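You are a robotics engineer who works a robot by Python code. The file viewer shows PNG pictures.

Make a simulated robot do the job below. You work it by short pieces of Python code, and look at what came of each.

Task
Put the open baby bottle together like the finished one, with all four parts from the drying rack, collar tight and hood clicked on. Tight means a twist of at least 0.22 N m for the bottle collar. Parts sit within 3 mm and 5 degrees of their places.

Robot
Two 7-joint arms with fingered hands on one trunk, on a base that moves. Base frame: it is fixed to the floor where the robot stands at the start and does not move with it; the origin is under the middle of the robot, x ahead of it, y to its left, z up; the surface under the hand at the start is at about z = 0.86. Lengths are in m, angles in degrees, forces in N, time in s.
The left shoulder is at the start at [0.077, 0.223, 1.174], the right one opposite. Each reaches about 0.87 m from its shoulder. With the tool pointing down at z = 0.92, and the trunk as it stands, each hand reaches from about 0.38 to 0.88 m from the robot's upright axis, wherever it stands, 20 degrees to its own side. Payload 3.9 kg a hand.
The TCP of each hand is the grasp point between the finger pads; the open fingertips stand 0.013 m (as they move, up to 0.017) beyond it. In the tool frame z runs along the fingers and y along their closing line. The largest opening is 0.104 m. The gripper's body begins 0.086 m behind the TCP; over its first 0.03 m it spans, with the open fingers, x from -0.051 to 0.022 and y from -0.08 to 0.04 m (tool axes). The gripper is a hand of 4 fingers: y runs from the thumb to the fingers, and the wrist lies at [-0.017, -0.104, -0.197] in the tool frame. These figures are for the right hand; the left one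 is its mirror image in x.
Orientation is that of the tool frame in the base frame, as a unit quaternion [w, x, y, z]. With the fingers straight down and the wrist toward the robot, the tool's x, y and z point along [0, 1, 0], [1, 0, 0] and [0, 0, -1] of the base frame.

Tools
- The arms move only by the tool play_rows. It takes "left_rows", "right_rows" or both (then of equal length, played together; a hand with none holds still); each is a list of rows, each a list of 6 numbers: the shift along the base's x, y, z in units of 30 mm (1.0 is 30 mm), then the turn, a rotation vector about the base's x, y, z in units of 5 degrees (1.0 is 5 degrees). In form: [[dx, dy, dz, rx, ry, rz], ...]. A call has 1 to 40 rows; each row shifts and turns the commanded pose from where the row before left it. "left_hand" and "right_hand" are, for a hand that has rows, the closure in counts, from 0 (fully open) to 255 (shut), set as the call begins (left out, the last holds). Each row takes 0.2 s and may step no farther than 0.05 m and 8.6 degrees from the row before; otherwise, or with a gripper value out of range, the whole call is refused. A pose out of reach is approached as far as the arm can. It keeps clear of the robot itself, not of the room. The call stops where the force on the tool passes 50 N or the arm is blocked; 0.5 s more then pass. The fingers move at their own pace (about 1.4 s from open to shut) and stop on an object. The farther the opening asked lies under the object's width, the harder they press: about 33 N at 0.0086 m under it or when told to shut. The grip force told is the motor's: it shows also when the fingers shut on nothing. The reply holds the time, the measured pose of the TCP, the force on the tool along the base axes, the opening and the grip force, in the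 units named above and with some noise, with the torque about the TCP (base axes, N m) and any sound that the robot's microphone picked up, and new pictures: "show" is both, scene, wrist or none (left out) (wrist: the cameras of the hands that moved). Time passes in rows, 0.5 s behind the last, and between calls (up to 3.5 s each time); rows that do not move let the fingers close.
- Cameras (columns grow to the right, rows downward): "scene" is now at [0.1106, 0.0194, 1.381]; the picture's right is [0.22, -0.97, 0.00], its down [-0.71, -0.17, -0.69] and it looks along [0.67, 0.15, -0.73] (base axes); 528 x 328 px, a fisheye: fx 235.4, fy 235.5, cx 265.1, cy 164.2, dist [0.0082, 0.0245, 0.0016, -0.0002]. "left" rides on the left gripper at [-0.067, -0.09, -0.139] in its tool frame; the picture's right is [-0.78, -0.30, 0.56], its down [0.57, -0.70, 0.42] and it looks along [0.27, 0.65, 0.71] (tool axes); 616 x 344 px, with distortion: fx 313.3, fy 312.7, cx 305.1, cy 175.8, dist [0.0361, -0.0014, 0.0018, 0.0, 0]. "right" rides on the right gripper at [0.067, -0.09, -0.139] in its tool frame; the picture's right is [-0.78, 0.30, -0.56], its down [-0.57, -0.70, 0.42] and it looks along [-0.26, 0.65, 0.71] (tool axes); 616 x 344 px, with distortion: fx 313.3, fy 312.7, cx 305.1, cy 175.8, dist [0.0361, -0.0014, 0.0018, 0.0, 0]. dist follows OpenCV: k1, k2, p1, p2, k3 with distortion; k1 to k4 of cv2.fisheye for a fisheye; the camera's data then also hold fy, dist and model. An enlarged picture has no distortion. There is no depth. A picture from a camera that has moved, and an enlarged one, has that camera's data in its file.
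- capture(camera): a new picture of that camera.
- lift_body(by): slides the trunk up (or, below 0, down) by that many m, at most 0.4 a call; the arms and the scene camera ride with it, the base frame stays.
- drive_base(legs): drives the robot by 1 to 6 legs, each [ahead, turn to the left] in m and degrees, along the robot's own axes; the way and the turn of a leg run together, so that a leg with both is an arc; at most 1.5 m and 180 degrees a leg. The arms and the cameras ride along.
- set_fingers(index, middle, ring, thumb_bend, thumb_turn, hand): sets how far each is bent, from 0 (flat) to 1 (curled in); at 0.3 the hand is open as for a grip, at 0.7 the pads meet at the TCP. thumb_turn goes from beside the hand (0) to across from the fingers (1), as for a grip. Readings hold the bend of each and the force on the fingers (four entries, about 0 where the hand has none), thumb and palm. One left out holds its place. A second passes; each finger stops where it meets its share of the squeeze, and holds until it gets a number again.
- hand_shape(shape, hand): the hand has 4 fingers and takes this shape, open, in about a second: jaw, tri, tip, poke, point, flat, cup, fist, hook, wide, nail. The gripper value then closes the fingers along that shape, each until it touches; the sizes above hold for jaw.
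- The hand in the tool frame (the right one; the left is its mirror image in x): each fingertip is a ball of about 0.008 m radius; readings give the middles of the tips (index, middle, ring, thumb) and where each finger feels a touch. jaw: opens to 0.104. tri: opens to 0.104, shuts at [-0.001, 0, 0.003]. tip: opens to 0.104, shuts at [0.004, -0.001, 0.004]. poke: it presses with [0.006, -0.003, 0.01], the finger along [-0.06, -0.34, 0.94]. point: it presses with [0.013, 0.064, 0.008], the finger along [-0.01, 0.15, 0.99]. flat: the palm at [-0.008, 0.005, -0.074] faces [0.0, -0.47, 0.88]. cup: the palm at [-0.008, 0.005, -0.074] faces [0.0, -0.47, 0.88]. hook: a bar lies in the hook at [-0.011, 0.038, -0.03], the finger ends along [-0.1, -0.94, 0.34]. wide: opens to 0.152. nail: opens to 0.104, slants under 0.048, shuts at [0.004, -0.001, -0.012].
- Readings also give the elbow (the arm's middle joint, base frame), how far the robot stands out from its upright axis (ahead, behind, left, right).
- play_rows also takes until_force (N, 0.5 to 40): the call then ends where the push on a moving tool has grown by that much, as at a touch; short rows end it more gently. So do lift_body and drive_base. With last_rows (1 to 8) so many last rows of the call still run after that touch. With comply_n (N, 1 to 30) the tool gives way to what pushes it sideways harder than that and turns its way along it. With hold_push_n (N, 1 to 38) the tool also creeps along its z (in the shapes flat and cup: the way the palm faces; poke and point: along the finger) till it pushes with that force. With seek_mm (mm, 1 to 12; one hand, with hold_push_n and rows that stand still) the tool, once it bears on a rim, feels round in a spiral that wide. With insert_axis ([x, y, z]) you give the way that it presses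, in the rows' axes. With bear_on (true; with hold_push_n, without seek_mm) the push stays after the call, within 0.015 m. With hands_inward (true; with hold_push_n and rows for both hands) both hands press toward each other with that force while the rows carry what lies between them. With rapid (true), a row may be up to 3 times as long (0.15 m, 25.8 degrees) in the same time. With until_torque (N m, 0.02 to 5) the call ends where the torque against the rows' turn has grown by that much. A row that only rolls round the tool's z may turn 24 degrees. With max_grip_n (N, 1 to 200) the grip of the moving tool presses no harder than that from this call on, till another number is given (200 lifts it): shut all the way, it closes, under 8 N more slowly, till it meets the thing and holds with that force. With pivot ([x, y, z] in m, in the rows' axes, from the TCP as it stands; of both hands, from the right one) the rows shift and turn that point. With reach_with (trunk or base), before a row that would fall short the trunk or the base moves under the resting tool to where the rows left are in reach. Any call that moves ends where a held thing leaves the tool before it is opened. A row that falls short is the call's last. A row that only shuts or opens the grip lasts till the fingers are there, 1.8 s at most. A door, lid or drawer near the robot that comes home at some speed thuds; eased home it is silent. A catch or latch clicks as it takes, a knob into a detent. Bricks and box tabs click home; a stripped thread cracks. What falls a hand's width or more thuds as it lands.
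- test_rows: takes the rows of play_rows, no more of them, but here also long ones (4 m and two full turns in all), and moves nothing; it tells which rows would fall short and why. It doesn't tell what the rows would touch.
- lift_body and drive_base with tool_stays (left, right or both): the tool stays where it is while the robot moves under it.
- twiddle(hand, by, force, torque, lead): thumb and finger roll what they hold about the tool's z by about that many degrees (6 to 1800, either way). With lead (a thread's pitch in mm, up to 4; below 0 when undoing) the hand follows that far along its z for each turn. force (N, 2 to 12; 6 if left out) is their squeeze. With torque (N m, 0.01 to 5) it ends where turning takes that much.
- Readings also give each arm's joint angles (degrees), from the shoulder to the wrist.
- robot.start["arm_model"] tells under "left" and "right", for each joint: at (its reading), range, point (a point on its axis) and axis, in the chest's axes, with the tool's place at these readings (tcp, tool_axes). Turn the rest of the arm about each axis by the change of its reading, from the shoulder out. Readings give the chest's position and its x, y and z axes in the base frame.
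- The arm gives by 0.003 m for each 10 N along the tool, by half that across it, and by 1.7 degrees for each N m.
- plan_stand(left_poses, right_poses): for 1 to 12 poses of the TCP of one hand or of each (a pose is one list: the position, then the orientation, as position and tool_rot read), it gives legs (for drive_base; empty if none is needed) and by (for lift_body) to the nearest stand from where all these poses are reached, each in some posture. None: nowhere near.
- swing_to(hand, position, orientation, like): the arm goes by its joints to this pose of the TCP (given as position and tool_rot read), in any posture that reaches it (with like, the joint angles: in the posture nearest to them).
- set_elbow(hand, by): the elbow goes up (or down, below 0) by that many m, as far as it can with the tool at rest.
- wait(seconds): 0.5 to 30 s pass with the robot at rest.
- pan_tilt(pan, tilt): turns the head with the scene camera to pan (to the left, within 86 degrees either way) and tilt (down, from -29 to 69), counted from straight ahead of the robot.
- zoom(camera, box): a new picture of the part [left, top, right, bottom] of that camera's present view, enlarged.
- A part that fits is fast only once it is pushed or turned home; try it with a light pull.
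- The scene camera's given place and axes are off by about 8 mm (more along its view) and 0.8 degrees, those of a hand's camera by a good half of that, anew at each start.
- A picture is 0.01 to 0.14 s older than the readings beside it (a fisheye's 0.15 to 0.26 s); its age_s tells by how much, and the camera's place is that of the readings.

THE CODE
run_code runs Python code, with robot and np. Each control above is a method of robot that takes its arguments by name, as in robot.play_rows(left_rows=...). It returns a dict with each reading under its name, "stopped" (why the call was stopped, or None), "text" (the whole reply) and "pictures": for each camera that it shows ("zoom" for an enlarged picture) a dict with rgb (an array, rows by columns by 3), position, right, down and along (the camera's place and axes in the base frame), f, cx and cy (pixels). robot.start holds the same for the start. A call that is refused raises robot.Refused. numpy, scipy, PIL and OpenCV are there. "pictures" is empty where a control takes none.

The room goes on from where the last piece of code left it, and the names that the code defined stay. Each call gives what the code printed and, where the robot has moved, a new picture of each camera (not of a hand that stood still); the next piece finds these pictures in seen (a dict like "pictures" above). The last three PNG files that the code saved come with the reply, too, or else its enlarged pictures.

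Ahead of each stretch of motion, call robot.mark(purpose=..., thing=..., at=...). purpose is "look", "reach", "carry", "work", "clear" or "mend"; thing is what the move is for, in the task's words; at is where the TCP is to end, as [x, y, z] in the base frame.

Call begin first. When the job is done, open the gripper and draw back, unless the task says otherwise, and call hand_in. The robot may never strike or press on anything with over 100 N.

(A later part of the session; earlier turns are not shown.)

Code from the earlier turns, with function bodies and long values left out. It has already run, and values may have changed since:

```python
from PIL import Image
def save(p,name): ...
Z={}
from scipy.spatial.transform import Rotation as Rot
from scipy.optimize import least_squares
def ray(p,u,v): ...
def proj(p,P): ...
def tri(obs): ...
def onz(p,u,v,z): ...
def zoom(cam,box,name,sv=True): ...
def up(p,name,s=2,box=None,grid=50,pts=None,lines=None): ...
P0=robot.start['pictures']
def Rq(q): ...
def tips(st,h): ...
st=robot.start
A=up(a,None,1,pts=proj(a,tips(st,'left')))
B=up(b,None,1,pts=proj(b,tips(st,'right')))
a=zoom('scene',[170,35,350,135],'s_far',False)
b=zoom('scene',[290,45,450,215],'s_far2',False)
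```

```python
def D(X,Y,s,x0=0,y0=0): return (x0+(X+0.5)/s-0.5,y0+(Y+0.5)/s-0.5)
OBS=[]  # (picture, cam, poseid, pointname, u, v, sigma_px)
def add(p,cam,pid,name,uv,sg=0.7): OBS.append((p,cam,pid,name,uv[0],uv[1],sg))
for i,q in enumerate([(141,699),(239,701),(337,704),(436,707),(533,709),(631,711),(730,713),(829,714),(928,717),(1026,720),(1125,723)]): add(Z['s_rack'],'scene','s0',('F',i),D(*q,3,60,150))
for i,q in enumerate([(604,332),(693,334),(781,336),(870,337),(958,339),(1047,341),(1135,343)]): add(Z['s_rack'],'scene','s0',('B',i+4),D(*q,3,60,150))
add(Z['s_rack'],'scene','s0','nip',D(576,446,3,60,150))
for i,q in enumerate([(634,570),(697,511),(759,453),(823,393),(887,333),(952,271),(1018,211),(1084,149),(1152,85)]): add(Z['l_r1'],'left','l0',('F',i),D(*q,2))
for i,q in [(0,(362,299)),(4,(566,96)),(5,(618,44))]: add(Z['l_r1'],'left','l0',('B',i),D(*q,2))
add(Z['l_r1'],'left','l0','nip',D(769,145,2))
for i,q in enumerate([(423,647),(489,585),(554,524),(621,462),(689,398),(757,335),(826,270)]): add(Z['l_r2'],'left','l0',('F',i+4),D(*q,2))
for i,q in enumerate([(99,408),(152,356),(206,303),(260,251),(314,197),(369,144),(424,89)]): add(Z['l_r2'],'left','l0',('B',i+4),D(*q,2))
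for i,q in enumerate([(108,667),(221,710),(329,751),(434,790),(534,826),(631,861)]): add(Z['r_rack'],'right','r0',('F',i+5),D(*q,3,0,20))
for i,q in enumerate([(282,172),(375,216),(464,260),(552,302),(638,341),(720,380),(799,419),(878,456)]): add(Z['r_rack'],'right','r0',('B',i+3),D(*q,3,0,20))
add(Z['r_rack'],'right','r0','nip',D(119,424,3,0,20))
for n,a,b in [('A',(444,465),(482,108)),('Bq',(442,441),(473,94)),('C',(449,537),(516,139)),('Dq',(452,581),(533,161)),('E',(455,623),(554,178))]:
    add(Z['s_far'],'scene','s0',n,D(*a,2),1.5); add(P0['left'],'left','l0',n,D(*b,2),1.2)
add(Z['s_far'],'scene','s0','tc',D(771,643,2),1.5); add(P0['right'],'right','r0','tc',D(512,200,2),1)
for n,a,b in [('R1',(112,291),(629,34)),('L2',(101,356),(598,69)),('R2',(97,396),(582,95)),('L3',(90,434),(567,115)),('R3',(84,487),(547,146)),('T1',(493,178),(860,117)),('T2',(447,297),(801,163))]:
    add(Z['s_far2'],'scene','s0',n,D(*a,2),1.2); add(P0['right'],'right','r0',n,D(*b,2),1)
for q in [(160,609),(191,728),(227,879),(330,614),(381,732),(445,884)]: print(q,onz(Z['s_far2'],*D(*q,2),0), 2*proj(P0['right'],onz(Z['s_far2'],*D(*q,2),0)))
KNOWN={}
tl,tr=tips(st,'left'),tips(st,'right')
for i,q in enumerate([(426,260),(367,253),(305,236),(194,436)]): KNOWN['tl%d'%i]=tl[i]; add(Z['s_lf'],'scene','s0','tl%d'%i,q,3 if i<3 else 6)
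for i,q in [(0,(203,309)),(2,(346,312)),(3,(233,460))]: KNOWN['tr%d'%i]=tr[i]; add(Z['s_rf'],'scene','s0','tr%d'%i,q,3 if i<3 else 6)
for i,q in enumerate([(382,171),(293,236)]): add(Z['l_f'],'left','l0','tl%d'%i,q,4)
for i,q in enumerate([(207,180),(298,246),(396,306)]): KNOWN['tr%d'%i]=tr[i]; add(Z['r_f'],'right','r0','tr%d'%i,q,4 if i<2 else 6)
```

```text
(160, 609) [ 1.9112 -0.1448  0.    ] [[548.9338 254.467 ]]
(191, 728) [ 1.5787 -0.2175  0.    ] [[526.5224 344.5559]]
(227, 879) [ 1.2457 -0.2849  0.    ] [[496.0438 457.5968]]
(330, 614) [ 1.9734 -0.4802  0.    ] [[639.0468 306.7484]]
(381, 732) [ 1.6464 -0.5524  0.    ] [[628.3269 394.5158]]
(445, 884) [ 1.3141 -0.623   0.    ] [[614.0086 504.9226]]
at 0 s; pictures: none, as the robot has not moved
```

```python
for n,a,b in [('f0',(160,609),(558,241)),('f1',(191,728),(537,333)),('f2',(227,879),(506,445)),('f3',(381,732),(637,381)),('f4',(445,884),(623,490))]:
    add(Z['s_far2'],'scene','s0',n,D(*a,2),1.0); add(P0['right'],'right','r0',n,D(*b,2),0.8)
CAL={c:np.zeros(6) for c in ['scene','left','right']}; POSE={}
def corr(p,cam,pid=None,cal=None,pose=None):
    c=(cal or CAL)[cam].copy()
    ps=(pose if pose is not None else POSE)
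    if pid in ps: c=c+ps[pid]
    M=np.stack([p['right'],p['down'],p['along']],1)
    U,_,Vt=np.linalg.svd(M);M=U@Vt
    M2=M@Rot.from_rotvec(c[3:]).as_matrix()
    q=dict(p);q['position']=np.array(p['position'])+M@c[:3];q['right'],q['down'],q['along']=M2.T
    return q
EXTRA=[]
def BA(verbose=True):
    global CAL,POSE,PT,RACK
    names=[]
    for o in OBS:
        if not isinstance(o[3],tuple) and o[3] not in names: names.append(o[3])
    pids=sorted({o[2] for o in OBS})
    X0=[]
    for n in names:
        if n in KNOWN: X0.append(KNOWN[n])
        else: X0.append(tri([(corr(o[0],o[1],o[2]),o[4],o[5]) for o in OBS if o[3]==n])[0])
    x0=np.concatenate([np.concatenate([CAL[c] for c in CAL]),np.concatenate([POSE.get(p,np.zeros(6)) for p in pids]),[0.77,0.255,0.866,0.2,0.02,0.064],np.ravel(X0)])
    groups={}
    for o in OBS: groups.setdefault((id(o[0]),o[1],o[2]),[]).append(o)
    def un(x):
        cal={c:x[6*i:6*i+6] for i,c in enumerate(CAL)};k=18
        pose={p:x[k+6*i:k+6*i+6] for i,p in enumerate(pids)};k+=6*len(pids)
        rk=x[k:k+6];k+=6
        pt={n:x[k+3*i:k+3*i+3] for i,n in enumerate(names)}
        a=np.array([np.cos(rk[3]),np.sin(rk[3]),0]);b=np.array([np.sin(rk[3]),-np.cos(rk[3]),0])
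        for i in range(11):
            pt[('F',i)]=rk[:3]+b*(i-5)*rk[4]-a*rk[5];pt[('B',i)]=rk[:3]+b*(i-5)*rk[4]+a*rk[5]
        return cal,pose,rk,pt
    def res(x):
        cal,pose,rk,pt=un(x);r=[]
        for (_,cam,pid),g in groups.items():
            uv=proj(corr(g[0][0],cam,pid,cal,pose),np.array([pt[o[3]] for o in g]))
            r.append(((uv-np.array([[o[4],o[5]] for o in g]))/np.array([[o[6]] for o in g])).ravel())
        for c in cal:
            s=np.array([.005,.005,.008,.009,.009,.009])*(1 if c=='scene' else .6); r.append(cal[c]/s)
        for p in pose: r.append(pose[p]/np.array([.0005]*3+[.003]*3))
        for n in names:
            if n in KNOWN: r.append((pt[n]-KNOWN[n])/0.0008)
            if n[0]=='f' and n[1].isdigit(): r.append([pt[n][2]/0.003])
        for e in EXTRA: r.append(np.atleast_1d(e(pt,rk)))
        return np.concatenate(r)
    s=least_squares(res,x0,loss='soft_l1',x_scale='jac')
    CAL,POSE,RACK,PT=un(s.x)
    if verbose:
        print('cost',s.cost,len(s.fun))
        cov=np.linalg.inv(s.jac.T@s.jac);sd=np.sqrt(np.diag(cov))
        for i,c in enumerate(CAL): print(c,CAL[c][:3]*1000,np.degrees(CAL[c][3:]),'sd',sd[6*i:6*i+3]*1000)
        for p in POSE: print(' ',p,POSE[p][:3]*1000,np.degrees(POSE[p][3:]))
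        k=18+6*len(pids);print('rack',RACK,sd[k:k+6])
        k=0
        for (_,cam,pid),g in groups.items():
            for o in g:
                if np.abs(s.fun[k:k+2]).max()>2: print('   out',cam,pid,o[3],s.fun[k:k+2])
                k+=2
BA()
print(PT['nip'],PT['tc'])
```

```text
cost 18.2178243168064 283
scene [ 3.9488 -4.0151 -3.4823] [ 0.651   0.1354 -0.1025] sd [2.4167 1.7871 1.5985]
left [2.5656 0.0361 0.7576] [ 0.265   0.1156 -0.3652] sd [1.2499 0.9924 1.7253]
right [ 4.4754 -2.2668  1.6247] [-0.3933 -0.0932  0.3212] sd [1.0864 1.1173 1.6056]
  l0 [0.0545 0.001  0.0081] [ 0.0666  0.0341 -0.0804]
  r0 [ 0.0699 -0.0505  0.0167] [-0.0834 -0.0279  0.075 ]
  s0 [ 0.031  -0.0314 -0.0125] [ 0.0465  0.0146 -0.0112]
rack [0.7551 0.2468 0.8709 0.1977 0.02   0.066 ] [0.0024 0.001  0.002  0.0035 0.0001 0.0004]
[0.718  0.2509 0.9137] [1.0467 0.0406 0.8597]
at 0 s; pictures: none, as the robot has not moved
```

```python
def circ(c,r,n=90):
    t=np.linspace(0,2*np.pi,n);return np.stack([c[0]+r*np.cos(t),c[1]+r*np.sin(t),np.full(n,c[2])],1)
def fitc(obs,x0,fix={}):
    # obs: list of (pic, [(u,v)..]); x=(cx,cy,z,r)
    free=[i for i in range(4) if i not in fix]
    def full(y):
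        x=np.array(x0,float);x[free]=y
        for i in fix:x[i]=fix[i]
        return x
    def res(y):
        x=full(y);r=[]
        for p,uv in obs:
            C=proj(p,circ(x[:3],x[3],240))
            for q in uv:
                d=np.linalg.norm(C[:-1]-q,axis=1);i=d.argmin();t=C[i+1]-C[i-1 if i else -2];t/=np.linalg.norm(t)
                r.append(t[0]*(q[1]-C[i,1])-t[1]*(q[0]-C[i,0]))
        return np.array(r)
    s=least_squares(res,np.array(x0,float)[free],x_scale=0.001,diff_step=1e-4)
    return full(s.x),round(float(np.sqrt(np.mean(s.fun**2))),2)
S=corr(Z['s_rack'],'scene','s0');L1=corr(Z['l_r1'],'left','l0');L2=corr(Z['l_r2'],'left','l0');R1=corr(Z['r_rack'],'right','r0')
s_=lambda l:[D(*q,3,60,150) for q in l]; l_=lambda l:[D(*q,2) for q in l]; r_=lambda l:[D(*q,3,0,20) for q in l]
print('vent knob top',fitc([(S,s_([(156,80),(291,70),(228,37),(222,111),(175,51),(275,48)])),(L1,l_([(360,140),(467,95),(430,67),(395,168),(380,92),(447,145)]))],[.714,.31,.99,.012]))
print('vent flange top',fitc([(S,s_([(104,132),(360,120),(230,189),(130,90),(325,70),(140,174),(320,170)])),(L1,l_([(336,180),(545,110),(485,52),(390,246),(360,115),(500,200)]))],[.714,.31,.98,.023]))
print('holder top',fitc([(S,s_([(229,378),(322,374),(275,402),(240,361),(308,358)])),(L1,l_([(516,298),(587,277),(540,322),(570,258)]))],[.714,.31,.93,.008]))
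print('nipple flange',fitc([(S,s_([(478,608),(707,600),(590,678),(520,663),(670,657),(497,570),(690,562)])),(L1,l_([(731,265),(926,215),(810,322),(880,157),(890,290),(755,306)])),(R1,r_([(286,535),(140,625),(240,600),(40,603),(250,472)]))],[.718,.25,.873,.023]))
print('collar hole',fitc([(S,s_([(309,330),(484,317),(398,270),(395,372),(335,290),(460,355)])),(R1,r_([(203,152),(70,63),(115,206),(160,93),(10,183),(180,190)]))],[.778,.316,.893,.018]))
print('collar top',fitc([(S,s_([(525,318),(400,255),(400,394),(490,370),(480,270),(320,273)])),(R1,r_([(246,155),(70,40),(120,235),(200,85),(20,218),(215,212)]))],[.778,.316,.893,.026]))
print('collar step',fitc([(S,s_([(536,350),(400,428),(340,426),(495,402)])),(R1,r_([(268,185),(120,270),(20,254),(225,246)]))],[.778,.316,.885,.028],{}))
print('collar base',fitc([(S,s_([(542,392),(400,479),(340,475),(500,452)])),(R1,r_([(270,225),(130,303),(20,285),(230,279)]))],[.778,.316,.871,.028],{2:0.871}))
print('hood base',fitc([(S,s_([(826,475),(1096,470),(960,554),(865,533),(1060,530)])),(L2,l_([(400,352),(569,220),(340,310),(500,318),(545,275)])),(R1,r_([(490,500),(782,520),(655,628),(540,590),(750,595)]))],[.778,.19,.871,.029],{2:0.871}))
a=zoom('scene',[235,150,295,210],'s_bot2',False);up(a,'a',2,grid=20)
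a=zoom('scene',[85,98,140,160],'s_fin2',False);up(a,'b',2,grid=20)
```

```text
vent knob top (array([0.7063, 0.3084, 0.9972, 0.0124]), 0.48)
vent flange top (array([0.7066, 0.3084, 0.9866, 0.0239]), 0.7)
holder top (array([0.7076, 0.3087, 0.9287, 0.0088]), 0.48)
nipple flange (array([0.7179, 0.2506, 0.8742, 0.0237]), 0.52)
collar hole (array([0.7797, 0.3133, 0.8927, 0.0191]), 0.3)
collar top (array([0.7803, 0.3133, 0.8916, 0.0265]), 0.73)
collar step (array([0.7795, 0.3136, 0.8859, 0.0303]), 0.25)
collar base (array([0.7812, 0.3145, 0.871 , 0.03  ]), 0.21)
hood base (array([0.7846, 0.188 , 0.871 , 0.0296]), 1.06)
at 0 s; pictures: a.png, b.png
```

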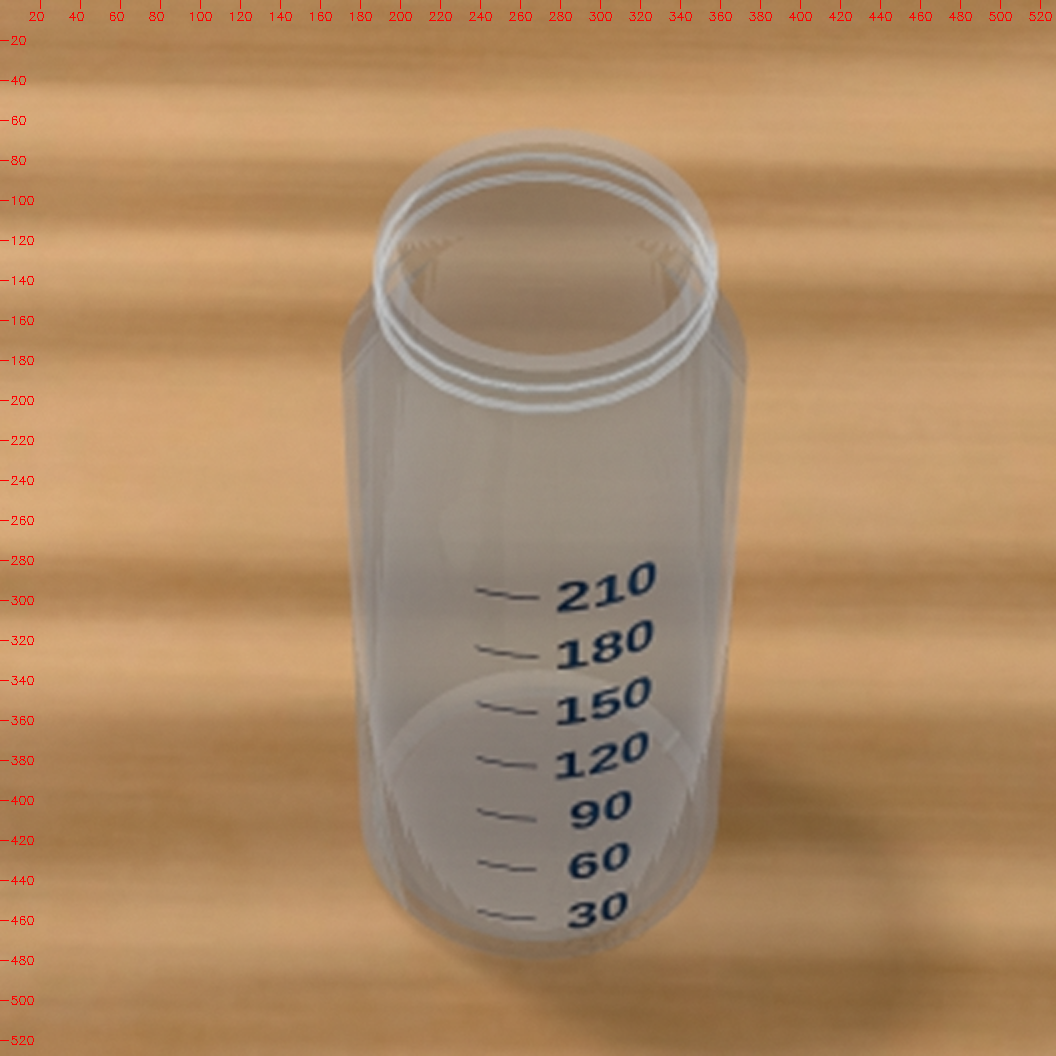

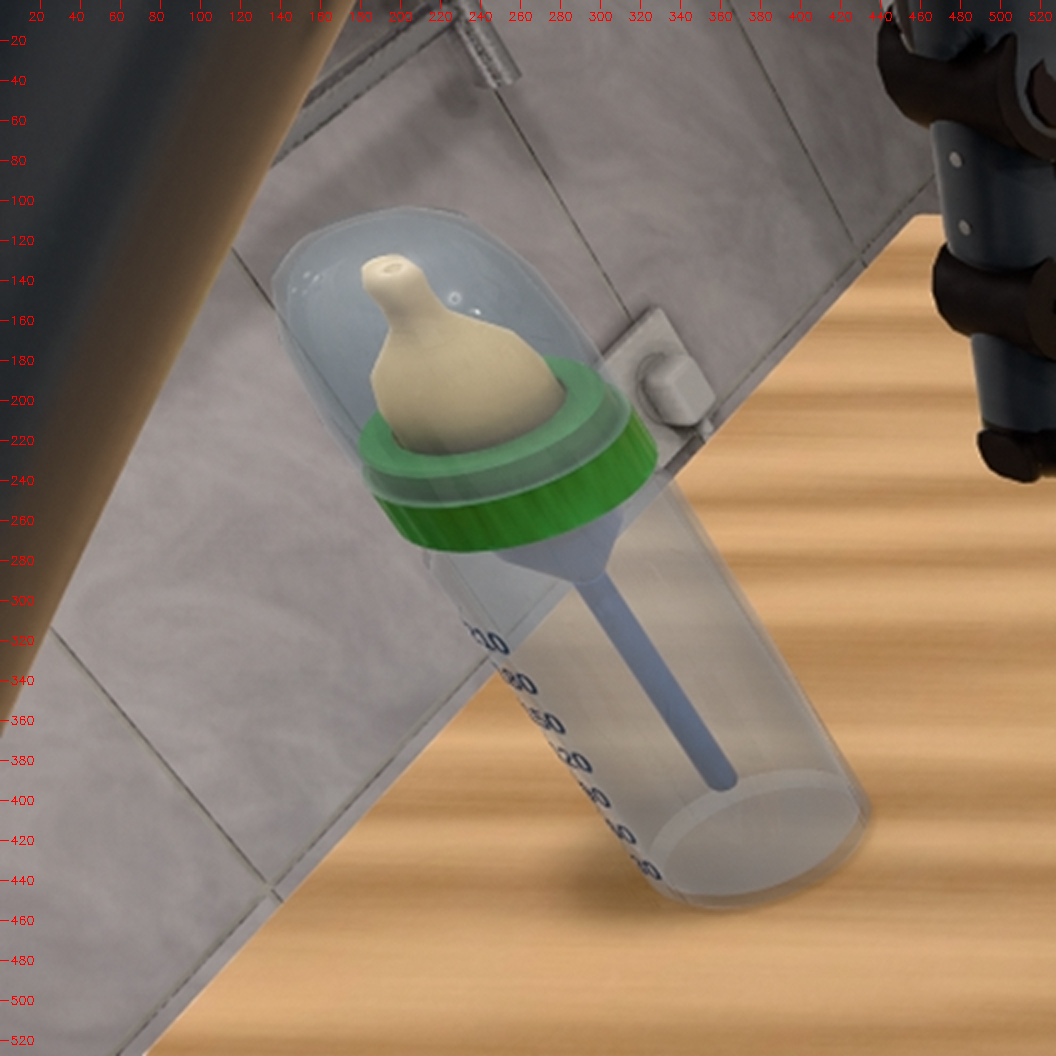

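```python
SB=corr(Z['s_bot2'],'scene','s0');SF=corr(Z['s_fin2'],'scene','s0')
b,e=fitc([(SB,l_([(359,800),(722,800),(540,962),(410,912),(670,915),(460,946),(620,946)]))],[.47,.10,.861,.03],{2:0.861});print('base',b,e)
print('rim outer',fitc([(SB,l_([(546,128),(546,370),(379,250),(714,250),(430,162),(665,164)]))],[.47,.10,1.0,.024],{1:b[1]}))
print('rim outer',fitc([(SB,l_([(546,128),(546,370),(379,250),(714,250),(430,162),(665,164)]))],[b[0],.10,1.0,.024],{0:b[0]}))
print('rim inner',fitc([(SB,l_([(546,142),(546,354),(396,248),(697,248)]))],[b[0],.10,1.0,.021],{0:b[0]}))
print('shoulder',fitc([(SB,l_([(342,362),(747,362)]))],[b[0],b[1],.97,.03],{0:b[0],1:b[1]}))
f,e=fitc([(SF,l_([(720,910),(873,815),(660,890),(800,893),(850,855)]))],[.5,.7,.861,.03],{2:0.861,3:b[3]});print('fin base',f,e)
fx={0:f[0],1:f[1]}
print('collar base',fitc([(SF,l_([(465,552),(657,455),(400,535),(560,530),(630,492)]))],[.5,.7,.99,.03],{0:f[0]}) if 0 else fitc([(SF,l_([(465,552),(657,455),(400,535),(560,530),(630,492)]))],[f[0],f[1],.99,.03],fx))
print('collar step',fitc([(SF,l_([(440,505),(630,405),(375,490),(540,482),(605,442)]))],[f[0],f[1],1.0,.03],fx))
print('collar top',fitc([(SF,l_([(430,477),(603,390),(360,445),(520,460),(560,357)]))],[f[0],f[1],1.0,.026],fx))
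def zat(p,uv,c):
    o,d=ray(p,*uv);t=((np.array(c[:2])-o[:2])@d[:2])/(d[:2]@d[:2]);X=o+t*d;return X[2],np.linalg.norm(X[:2]-c[:2])
print('nipple top',zat(SF,D(392,268,2),f),'tube end',zat(SF,D(724,783,2),f),'cone end',zat(SF,D(590,575,2),f))
print('vent cone end',zat(S,D(265,320,3,60,150),[.7066,.3084]))
```

```text
base [0.4862 0.0956 0.861  0.0297] 0.61
rim outer (array([0.4845, 0.0956, 0.9944, 0.0233]), 0.22)
rim outer (array([0.4862, 0.0959, 0.9926, 0.0234]), 0.22)
rim inner (array([0.4862, 0.0959, 0.9927, 0.0208]), 0.56)
shoulder (array([0.4862, 0.0956, 0.9464, 0.0368]), 0.0)
fin base [0.5349 0.639  0.861  0.0297] 15.25
collar base (array([0.5349, 0.639 , 1.0076, 0.0336]), 5.56)
collar step (array([   0.5349,    0.639 , -695.4298, 1386.2968]), 9.34)
collar top (array([    0.5349,     0.639 , -1569.7126,  3217.5523]), 15.92)
nipple top (np.float64(1.0601097430225799), np.float64(0.005599056637990181)) tube end (np.float64(0.9081395133884578), np.float64(0.004583445586287942)) cone end (np.float64(0.9755272659756125), np.float64(0.005050174591360737))
vent cone end (np.float64(0.9424796112116685), np.float64(5.362843270754587e-05))
at 0 s; pictures: none, as the robot has not moved
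```

```python
g=onz(SF,*D(760,838,2),0.861);print(g)
f,e=fitc([(SF,l_([(720,910),(873,815),(660,890),(800,893),(850,855),(790,768)]))],[g[0],g[1],.861,.03],{2:0.861});print('fin base',f,e)
fx={0:f[0],1:f[1]}
ls=[proj(SF,circ(f[:3],f[3]))]
for n,pp,z0 in [('collar base',[(465,552),(657,455),(400,535),(560,530),(630,492)],.98),('step',[(440,505),(630,405),(375,490),(540,482),(605,442)],.995),('top',[(430,477),(603,390),(360,445),(520,460),(560,357)],1.0)]:
    c,e=fitc([(SF,l_(pp))],[f[0],f[1],z0,.03],fx);print(n,c,e);ls.append(proj(SF,circ(c[:3],c[3])))
print('nipple top',zat(SF,D(392,268,2),f),'tube end',zat(SF,D(724,783,2),f),'cone end',zat(SF,D(590,575,2),f))
up(SF,'a',2,lines=ls)
ls=[proj(SB,circ([b[0],b[1],z],r)) for z,r in [(.861,.0297),(.9927,.0234),(.97,.0297),(.92,.0297)]]
up(SB,'b',2,lines=ls)
```

```text
[0.5623 0.6709 0.861 ]
fin base [0.5628 0.6702 0.861  0.0294] 1.54
collar base [0.5628 0.6702 0.983  0.0302] 1.23
step [0.5628 0.6702 0.9959 0.0293] 0.94
top [0.5628 0.6702 1.0017 0.0266] 1.01
nipple top (np.float64(1.0421284069100718), np.float64(0.00035635497946004163)) tube end (np.float64(0.8817864001486628), np.float64(0.0007152310406158186)) cone end (np.float64(0.9528859889319062), np.float64(0.0002227797195628446))
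at 0 s; pictures: a.png, b.png
```

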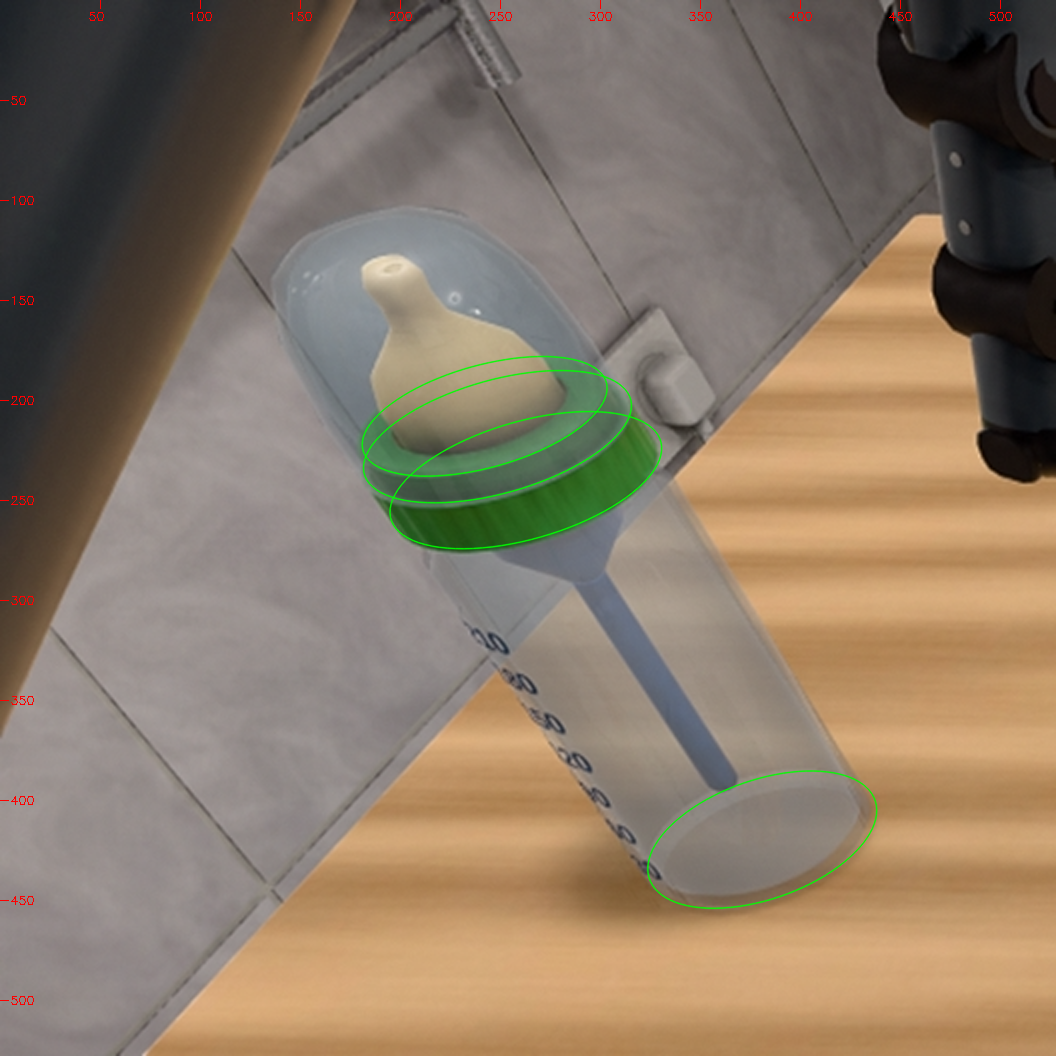

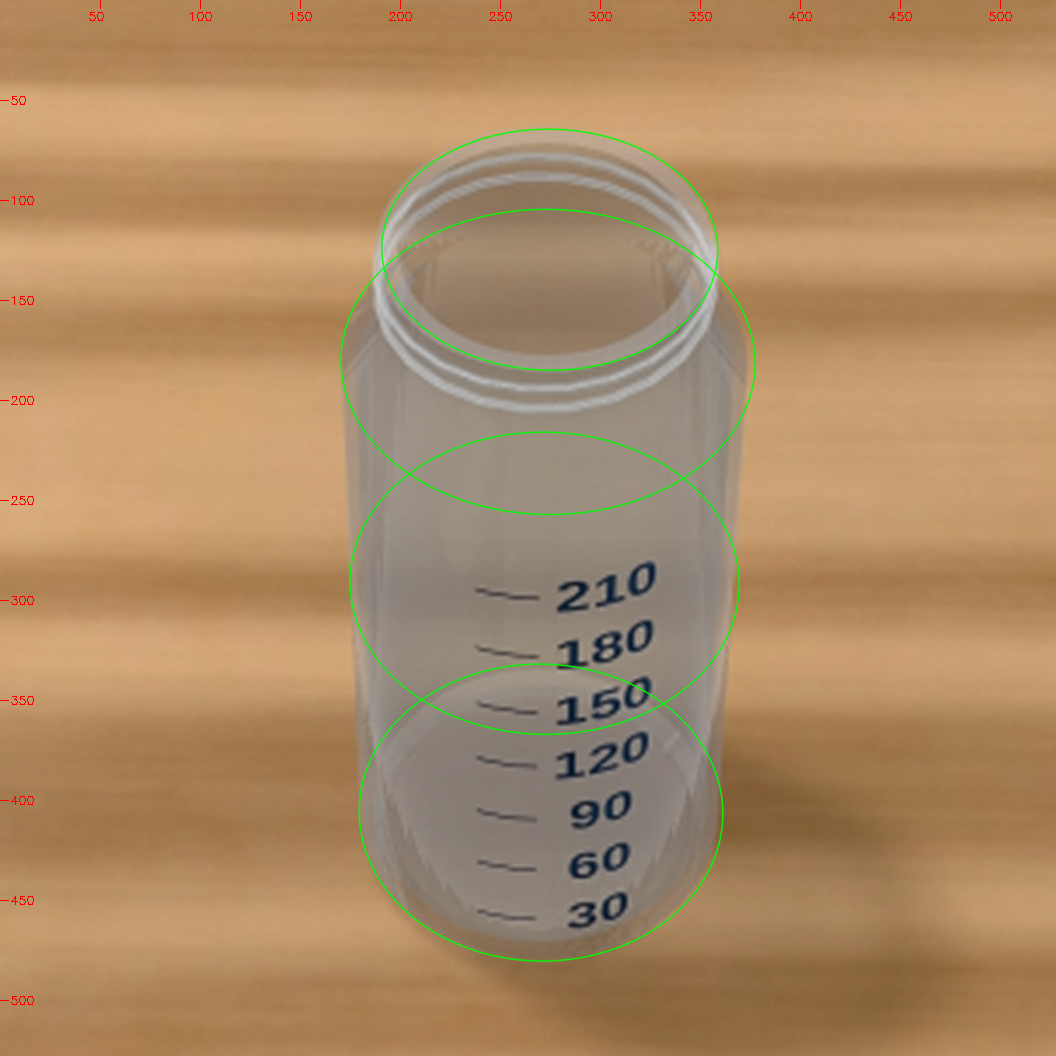

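```python
from scipy.spatial.transform import Slerp
from scipy.interpolate import PchipInterpolator
RD=Rot.from_matrix(np.array([[0,1,0],[1,0,0],[0,0,-1.]]).T)
def down(yaw): return Rot.from_euler('z',yaw,degrees=True)*RD
def side(phi): return Rot.from_euler('z',phi-90,degrees=True)*Rot.from_euler('x',90,degrees=True)*RD
CMD={h:(np.array(st[h+'_position']),Rq(st[h+'_tool_rot'])) for h in ['left','right']}
def path(h,wps,n=None,v=0.03,w=6.5,start=None,ease=True):
    """smooth path through waypoints [(p,R)..]; returns rows"""
    p0,R0=start or CMD[h]
    ps=[p0]+[np.array(p,float) for p,_ in wps]; Rs=[R0]
    for _,R in wps: Rs.append(R if R is not None else Rs[-1])
    seg=[max(np.linalg.norm(ps[i+1]-ps[i])/v,np.degrees((Rs[i+1]*Rs[i].inv()).magnitude())/w,1e-3) for i in range(len(wps))]
    s=np.concatenate([[0],np.cumsum(seg)])
    if n is None: n=max(1,int(np.ceil(s[-1]*(1.25 if ease else 1))))
    t=np.linspace(0,1,n+1)
    if ease:
        tt=np.linspace(0,1,400);vel=np.minimum(1,np.minimum(tt/0.2+0.1,(1-tt)/0.25+0.1));c=np.concatenate([[0],np.cumsum((vel[1:]+vel[:-1])/2)]);t=np.interp(t,tt,c/c[-1])
    u=np.clip(t*s[-1],0,s[-1])
    P=PchipInterpolator(s,np.array(ps))(u); RR=Slerp(s,Rot.concatenate(Rs))(u)
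    return [list(map(float,np.concatenate([(P[i+1]-P[i])/0.03,np.degrees((RR[i+1]*RR[i].inv()).as_rotvec())/5]))) for i in range(n)]
def endpose(h,rows,start=None):
    p,R=start or CMD[h];p=p.copy()
    for r in rows: p=p+np.array(r[:3])*0.03;R=Rot.from_rotvec(np.radians(np.array(r[3:])*5))*R
    return p,R
LAST=st
def show(r,hands=('left','right')):
    print('t',r['t'],'stopped',r['stopped'])
    for h in hands:
        R=Rq(r[h+'_tool_rot']);e=np.degrees((R*CMD[h][1].inv()).as_rotvec())
        print(h,'p',r[h+'_position'],'cmd',CMD[h][0],'roterr',np.round(e,1),'F',r[h+'_contact_force'],'T',r[h+'_wrist_torque'],'open',r[h+'_opening'],'grip',r[h+'_grasp_force'],'ff',r[h+'_finger forces'])
        print('   tips',r[h+'_fingertips'],'q',r[h+'_joint angles'],'elbow',r[h+'_elbow'])
    for l in r['text'].split('\n'):
        k=l.split(':')[0]
        if not (k in st and k not in('stopped',)): print('  >',l)
def play(left=None,right=None,**kw):
    global LAST
    if left is not None: kw['left_rows']=left
    if right is not None: kw['right_rows']=right
    r=robot.play_rows(**kw);LAST=r
    hs=[h for h,x in(('left',left),('right',right)) if x is not None]
    for h in hs: CMD[h]=endpose(h,kw[h+'_rows'])
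    show(r,hs)
    if r['stopped'] or 'hold_push_n' in kw:
        for h in hs: CMD[h]=(np.array(r[h+'_position']),Rq(r[h+'_tool_rot']))
    return r
print('table corners',onz(corr(Z['s_far2'],'scene','s0'),*D(181,1000,2),0.86))
BOT=np.array([0.486,0.096])
rr=path('right',[([0.50,-0.015,0.99],side(90)),([0.486,0.02,0.935],side(90))]);print(len(rr))
print(robot.test_rows(right_rows=rr+path('right',[([0.486,0.096,0.935],None)],start=endpose('right',rr)))['text'])
ll=path('left',[([0.7066,0.3084,1.05],down(-15))])
print(robot.test_rows(left_rows=ll)['text'])
```

```text
table corners [ 0.463  -0.0775  0.86  ]
21
right hand would fall short: row 19, 20, 21 (row 19: joint 7 at its end (1 is at the shoulder); short by 0.01 m and 1.0 degrees; another posture of the arm reaches the last pose; with reach_with the robot looks for a place from which the rows are in reach)
right fingertips at the last pose, as now bent (base frame): [[0.548, 0.099, 0.946], [0.549, 0.1, 0.923], [0.548, 0.096, 0.899], [0.429, 0.097, 0.934]]
every row is in reach
left fingertips at the last pose, as now bent (base frame): [[0.763, 0.282, 1.046], [0.77, 0.304, 1.045], [0.776, 0.327, 1.049], [0.651, 0.325, 1.048]]
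at 0 s; pictures: scene
```

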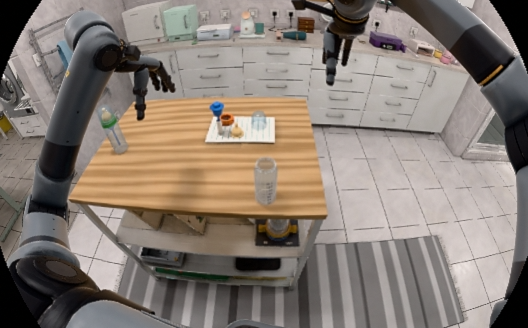

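```python
AM=robot.start['arm_model']
CP=np.array(st['chest position']);CA=np.array(st['chest axes']).T
def rod(a,t):
    K=np.array([[0,-a[2],a[1]],[a[2],0,-a[0]],[-a[1],a[0],0]]);return np.eye(3)+np.sin(t)*K+(1-np.cos(t))*K@K
def FK(h,q,full=False):
    m=AM[h];R=np.eye(3);t=np.zeros(3);pts=[];ax=[]
    for i in range(7):
        a=np.array(m['axis'][i]);a=a/np.linalg.norm(a);c=np.array(m['point'][i])
        pts.append(CP+CA@(R@c+t));ax.append(CA@R@a)
        Ri=rod(a,np.radians(q[i]-m['at'][i]));t=t+R@(c-Ri@c);R=R@Ri
    p=CP+CA@(R@np.array(m['tcp'])+t);Rt=CA@R@np.array(m['tool_axes']).T
    return (p,Rt,np.array(pts),np.array(ax)) if full else (p,Rt)
def IK(h,p,R,q0,it=60,cen=0.0):
    rg=np.array(AM[h]['range']);q=np.array(q0,float);Rm=R.as_matrix()
    for k in range(it):
        pp,Rt,pts,ax=FK(h,q,True)
        e=np.concatenate([p-pp,0.2*Rot.from_matrix(Rm@Rt.T).as_rotvec()])
        J=np.vstack([np.cross(ax,pp-pts).T,0.2*ax.T])
        Jp=J.T@np.linalg.inv(J@J.T+1e-4*np.eye(6));dq=Jp@e
        if cen:
            x=(q-rg.mean(1))/(rg[:,1]-rg[:,0])*2
            dq+=(np.eye(7)-np.linalg.pinv(J)@J)@(-cen*x**5)
        dq*=min(1,0.3/np.abs(dq).max());q=np.clip(q+np.degrees(dq),rg[:,0],rg[:,1])
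        if not cen and np.linalg.norm(e)<1e-4:break
    return q,np.linalg.norm(e)
def margin(h,q):
    rg=np.array(AM[h]['range']);return np.minimum(q-rg[:,0],rg[:,1]-q).min()
for h in ['left','right']: print(FK(h,st[h+'_joint angles'])[0],st[h+'_position'])
rng=np.random.default_rng(0)
for phi in [60,75,90,105]:
    sols=[]
    for k in range(14):
        rg=np.array(AM['right']['range']);q,e=IK('right',np.array([0.486,0.096,0.935]),side(phi),rng.uniform(rg[:,0],rg[:,1]),cen=0.2)
        if e<2e-3 and all(np.abs(q-s).max()>25 for s in sols): sols.append(q)
    for q in sols: print(phi,np.round(q),round(margin('right',q)),FK('right',q,True)[2][3])
```

```text
[0.5069 0.3581 1.1233] [0.4884, 0.357, 1.1339]
[ 0.6381 -0.0184  1.171 ] [0.6185, -0.0189, 1.1841]
60 [ -20.   -4.  -30.  106. -138.    2. -143.] 19 [-0.0031 -0.1879  0.8926]
60 [  61.   37. -108.  108.  -46.  -78. -147.] 25 [ 0.3298 -0.3305  1.0664]
60 [  8.  27. -50. 123. 133.  40. -25.] 21 [ 0.1298 -0.3309  0.9089]
75 [-15.   1. -40. 116.  12. -15.  71.] 24 [ 0.0173 -0.2088  0.8866]
75 [-10.   8. -43. 110. -17.  -8. 106.] 31 [ 0.0373 -0.2412  0.8841]
75 [ 40.  47. -73. 123. 136.  44.   6.] 21 [ 0.2603 -0.3935  1.0241]
75 [  -2.   18.  -34.  105. -127.    3. -129.] 37 [ 0.0822 -0.2985  0.8921]
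90 [  35.   47.  -67.  100. -107.  -17. -110.] 44 [ 0.2422 -0.3993  1.0113]
90 [ -4.  12. -34. 117.  53. -24.  47.] 27 [ 0.073  -0.2662  0.8851]
90 [ 49.  52. -79. 120. 124.  30.  26.] 24 [ 0.2796 -0.404   1.0647]
105 [ 41.  50. -74. 112.  72.  15.  72.] 32 [ 0.2605 -0.4032  1.0359]
105 [  5.  14. -26. 111.  82. -39.  30.] 33 [ 0.123  -0.2816  0.8926]
105 [ 28.  42. -64. 105.  21.  12. 112.] 39 [ 0.2174 -0.3867  0.979 ]
105 [  68.   49.  -99.   92. -114.  -35.  -79.] 48 [ 0.3295 -0.3711  1.1268]
at 0 s; pictures: none, as the robot has not moved
```

```python
CA=Rot.from_euler('y',-0.034).as_matrix();CP=np.array([-0.0400,0,1.1765])
for h in ['left','right']: print(FK(h,st[h+'_joint angles'])[0],st[h+'_position'])
for phi in [90,100]:
  pre=np.array([0.486,0.096,0.94])-0.075*side(phi).as_matrix()[:,2]
  q1,e=IK('right',pre,side(phi),[40,47,-72,100,-107,-20,-105]);q2,e2=IK('right',np.array([.486,.096,.935]),side(phi),q1);print(phi,pre,np.round(q1),e,np.round(q2),e2)
  q0=np.array(st['right_joint angles'])
  for s in np.linspace(0,1,6):
    p,R,pts,_=FK('right',q0+(q1-q0)*s,True);print('  ',round(s,1),p,'thumb',p+R@[0,-.06,0],'ring',p+R@[-.035,.06,0],'wrist',pts[5])
for y0,sg in [(0,-1),(0,1)]:
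    ll=path('left',[([0.486,0.096,1.12],down(0)),([0.486,0.096,0.995],down(0))],n=10,ease=False)+[[0,0,0,0,0,sg*1.5]]*28
    print(sg,robot.test_rows(left_rows=ll)['text'])
```

```text
[0.4882 0.358  1.1335] [0.4884, 0.357, 1.1339]
[ 0.6186 -0.0185  1.1834] [0.6185, -0.0189, 1.1841]
90 [0.486 0.021 0.94 ] [  44.   61.  -76.  101. -113.  -26.  -91.] 2.543249596005332e-06 [  40.   47.  -71.   96. -107.  -20. -106.] 9.738753745903151e-05
   0.0 [ 0.6186 -0.0185  1.1834] thumb [ 0.5586 -0.0185  1.1833] ring [ 0.6785 -0.0536  1.1836] wrist [ 0.5138 -0.0344  1.3798]
   0.2 [0.6527 0.0024 1.1015] thumb [0.5929 0.0015 1.0962] ring [ 0.7137 -0.0306  1.0984] wrist [ 0.533  -0.0636  1.2779]
   0.4 [0.6508 0.0224 1.0299] thumb [0.5914 0.0214 1.022 ] ring [ 0.7132 -0.0066  1.0201] wrist [ 0.5284 -0.094   1.1757]
   0.6 [0.6165 0.0364 0.9759] thumb [0.5569 0.0358 0.9685] ring [0.6795 0.0141 0.9573] wrist [ 0.5001 -0.1238  1.0788]
   0.8 [0.5579 0.038  0.9456] thumb [0.498  0.0379 0.941 ] ring [0.6202 0.0255 0.9177] wrist [ 0.45   -0.1515  0.9929]
   1.0 [0.486 0.021 0.94 ] thumb [0.426 0.021 0.94 ] ring [0.546 0.021 0.905] wrist [ 0.3817 -0.1756  0.9232]
100 [0.499  0.0221 0.94  ] [  59.   59.  -89.   93. -127.  -33.  -69.] 2.9731243437223216e-06 [  55.   49.  -84.   91. -122.  -26.  -79.] 7.691364544278819e-05
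   0.0 [ 0.6186 -0.0185  1.1834] thumb [ 0.5586 -0.0185  1.1833] ring [ 0.6785 -0.0536  1.1836] wrist [ 0.5138 -0.0344  1.3798]
   0.2 [0.6715 0.0001 1.1168] thumb [0.6123 0.0031 1.1077] ring [ 0.7303 -0.0368  1.1172] wrist [ 0.5369 -0.059   1.2847]
   0.4 [0.6852 0.0187 1.0548] thumb [0.6268 0.0228 1.0417] ring [ 0.7455 -0.0155  1.05  ] wrist [ 0.5408 -0.0883  1.187 ]
   0.6 [0.657  0.0336 1.0003] thumb [0.5983 0.0365 0.9882] ring [0.72   0.0079 0.9863] wrist [ 0.5241 -0.121   1.091 ]
   0.8 [0.5912 0.0375 0.9598] thumb [0.5316 0.0357 0.9527] ring [0.6549 0.0269 0.9344] wrist [ 0.4868 -0.1553  1.0016]
   1.0 [0.499  0.0221 0.94  ] thumb [0.4399 0.0117 0.94  ] ring [0.5581 0.0326 0.905 ] wrist [ 0.4304 -0.1896  0.9232]
-1 left hand would fall short: row 38 (row 38: the arm would meet the other arm; short by 0.0 m and 9.0 degrees; the last pose is in reach with the trunk moved by 0.05 m; with reach_with the robot looks for a place from which the rows are in reach)
left fingertips at the last pose, as now bent (base frame): [[0.443, 0.137, 0.991], [0.431, 0.117, 0.99], [0.419, 0.096, 0.994], [0.54, 0.067, 0.993]]
1 left hand would fall short: row 25, 26, 27, 28, 29, 30, 31, 32, 33, 34, 35, 36, 37, 38 (row 25: the arm would meet the other arm; short by 0.0 m and 4.0 degrees; another posture of the arm reaches the last pose; with reach_with the robot looks for a place from which the rows are in reach)
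left fingertips at the last pose, as now bent (base frame): [[0.431, 0.078, 0.991], [0.442, 0.057, 0.99], [0.453, 0.036, 0.994], [0.54, 0.127, 0.993]]
at 0 s; pictures: scene
```

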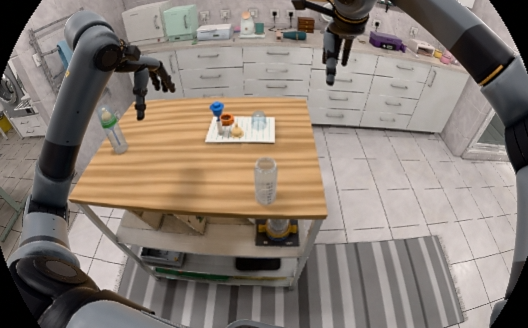

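```python
def quat(R):
    x,y,z,w=R.as_quat();return [float(w),float(x),float(y),float(z)]
pre=np.array([0.486,0.008,0.942])
q1,e=IK('right',pre,side(90),[38,52,-70,102,-108,-22,-102]);print(np.round(q1),e)
robot.mark(purpose='reach',thing='open baby bottle',at=[0.486,0.096,0.935])
r=robot.swing_to(hand='right',position=[float(a) for a in pre],orientation=quat(side(90)),like=[float(a) for a in q1])
CMD['right']=(pre,side(90));LAST=r;show(r,['right'])
```

```text
[  44.   63.  -76.  102. -116.  -26.  -88.] 1.6523409218301507e-06
t 3.7 stopped None
right p [0.4867, 0.0089, 0.942] cmd [0.486 0.008 0.942] roterr [-0.1 -0.1  0. ] F [-0.7, -0.4, 1.0] T [-0.01, 0.0, -0.01] open 0.1038 grip 0.1 ff [0.0, 0.0, 0.0, 0.0, 0.1, 0.0]
   tips [[0.0119, 0.0591, 0.0034], [-0.0109, 0.0604, 0.0035], [-0.0347, 0.0596, 0.0002], [0.0003, -0.0597, 0.001]] q [42.0, 62.4, -73.8, 101.7, -117.8, -25.3, -87.3] elbow [0.2408, -0.445, 1.0792]
at 4 s; pictures: scene, right
```

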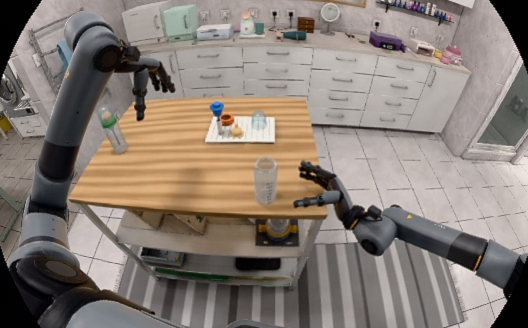

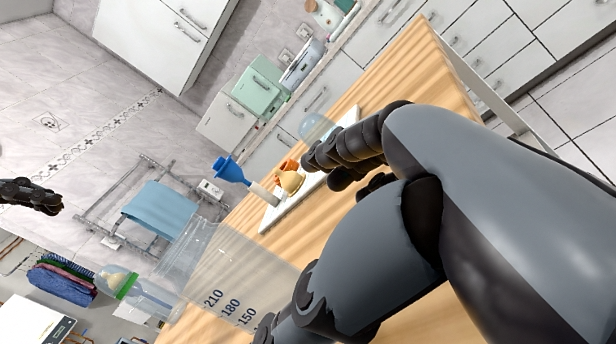

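```python
r1=LAST
a=zoom('right',[140,200,290,344],'r1_bot',False);b=zoom('right',[205,115,325,240],'r1_rack',False);c=zoom('scene',[285,150,355,220],'s1_rf',False)
A=corr(a,'right');B=corr(b,'right');C=corr(c,'scene','s0')
up(A,'a',2,grid=20,lines=[proj(A,circ([.4862,.0959,z],r)) for z,r in [(.9927,.0234),(.968,.029),(.92,.029)]])
up(B,'b',2,grid=20,lines=[proj(B,circ(c_[:3],c_[3])) for c_ in [(0.7063,0.3084,0.9972,0.0124),(0.7066,0.3084,0.9866,0.0239),(0.7179,0.2506,0.8742,0.0237)]],pts=proj(B,np.array([PT[('F',i)] for i in range(11)]+[PT['nip']])))
up(C,'c',2,grid=20,pts=proj(C,tips(r1,'right')))
print(c['position'],c['along'],Z['s_rack']['position'],Z['s_rack']['along'])
```

```text
[0.1106 0.0193 1.3807] [ 0.6693  0.1506 -0.7276] [0.1106 0.0194 1.381 ] [ 0.6693  0.1506 -0.7276]
at 4 s; pictures: a.png, b.png, c.png
```

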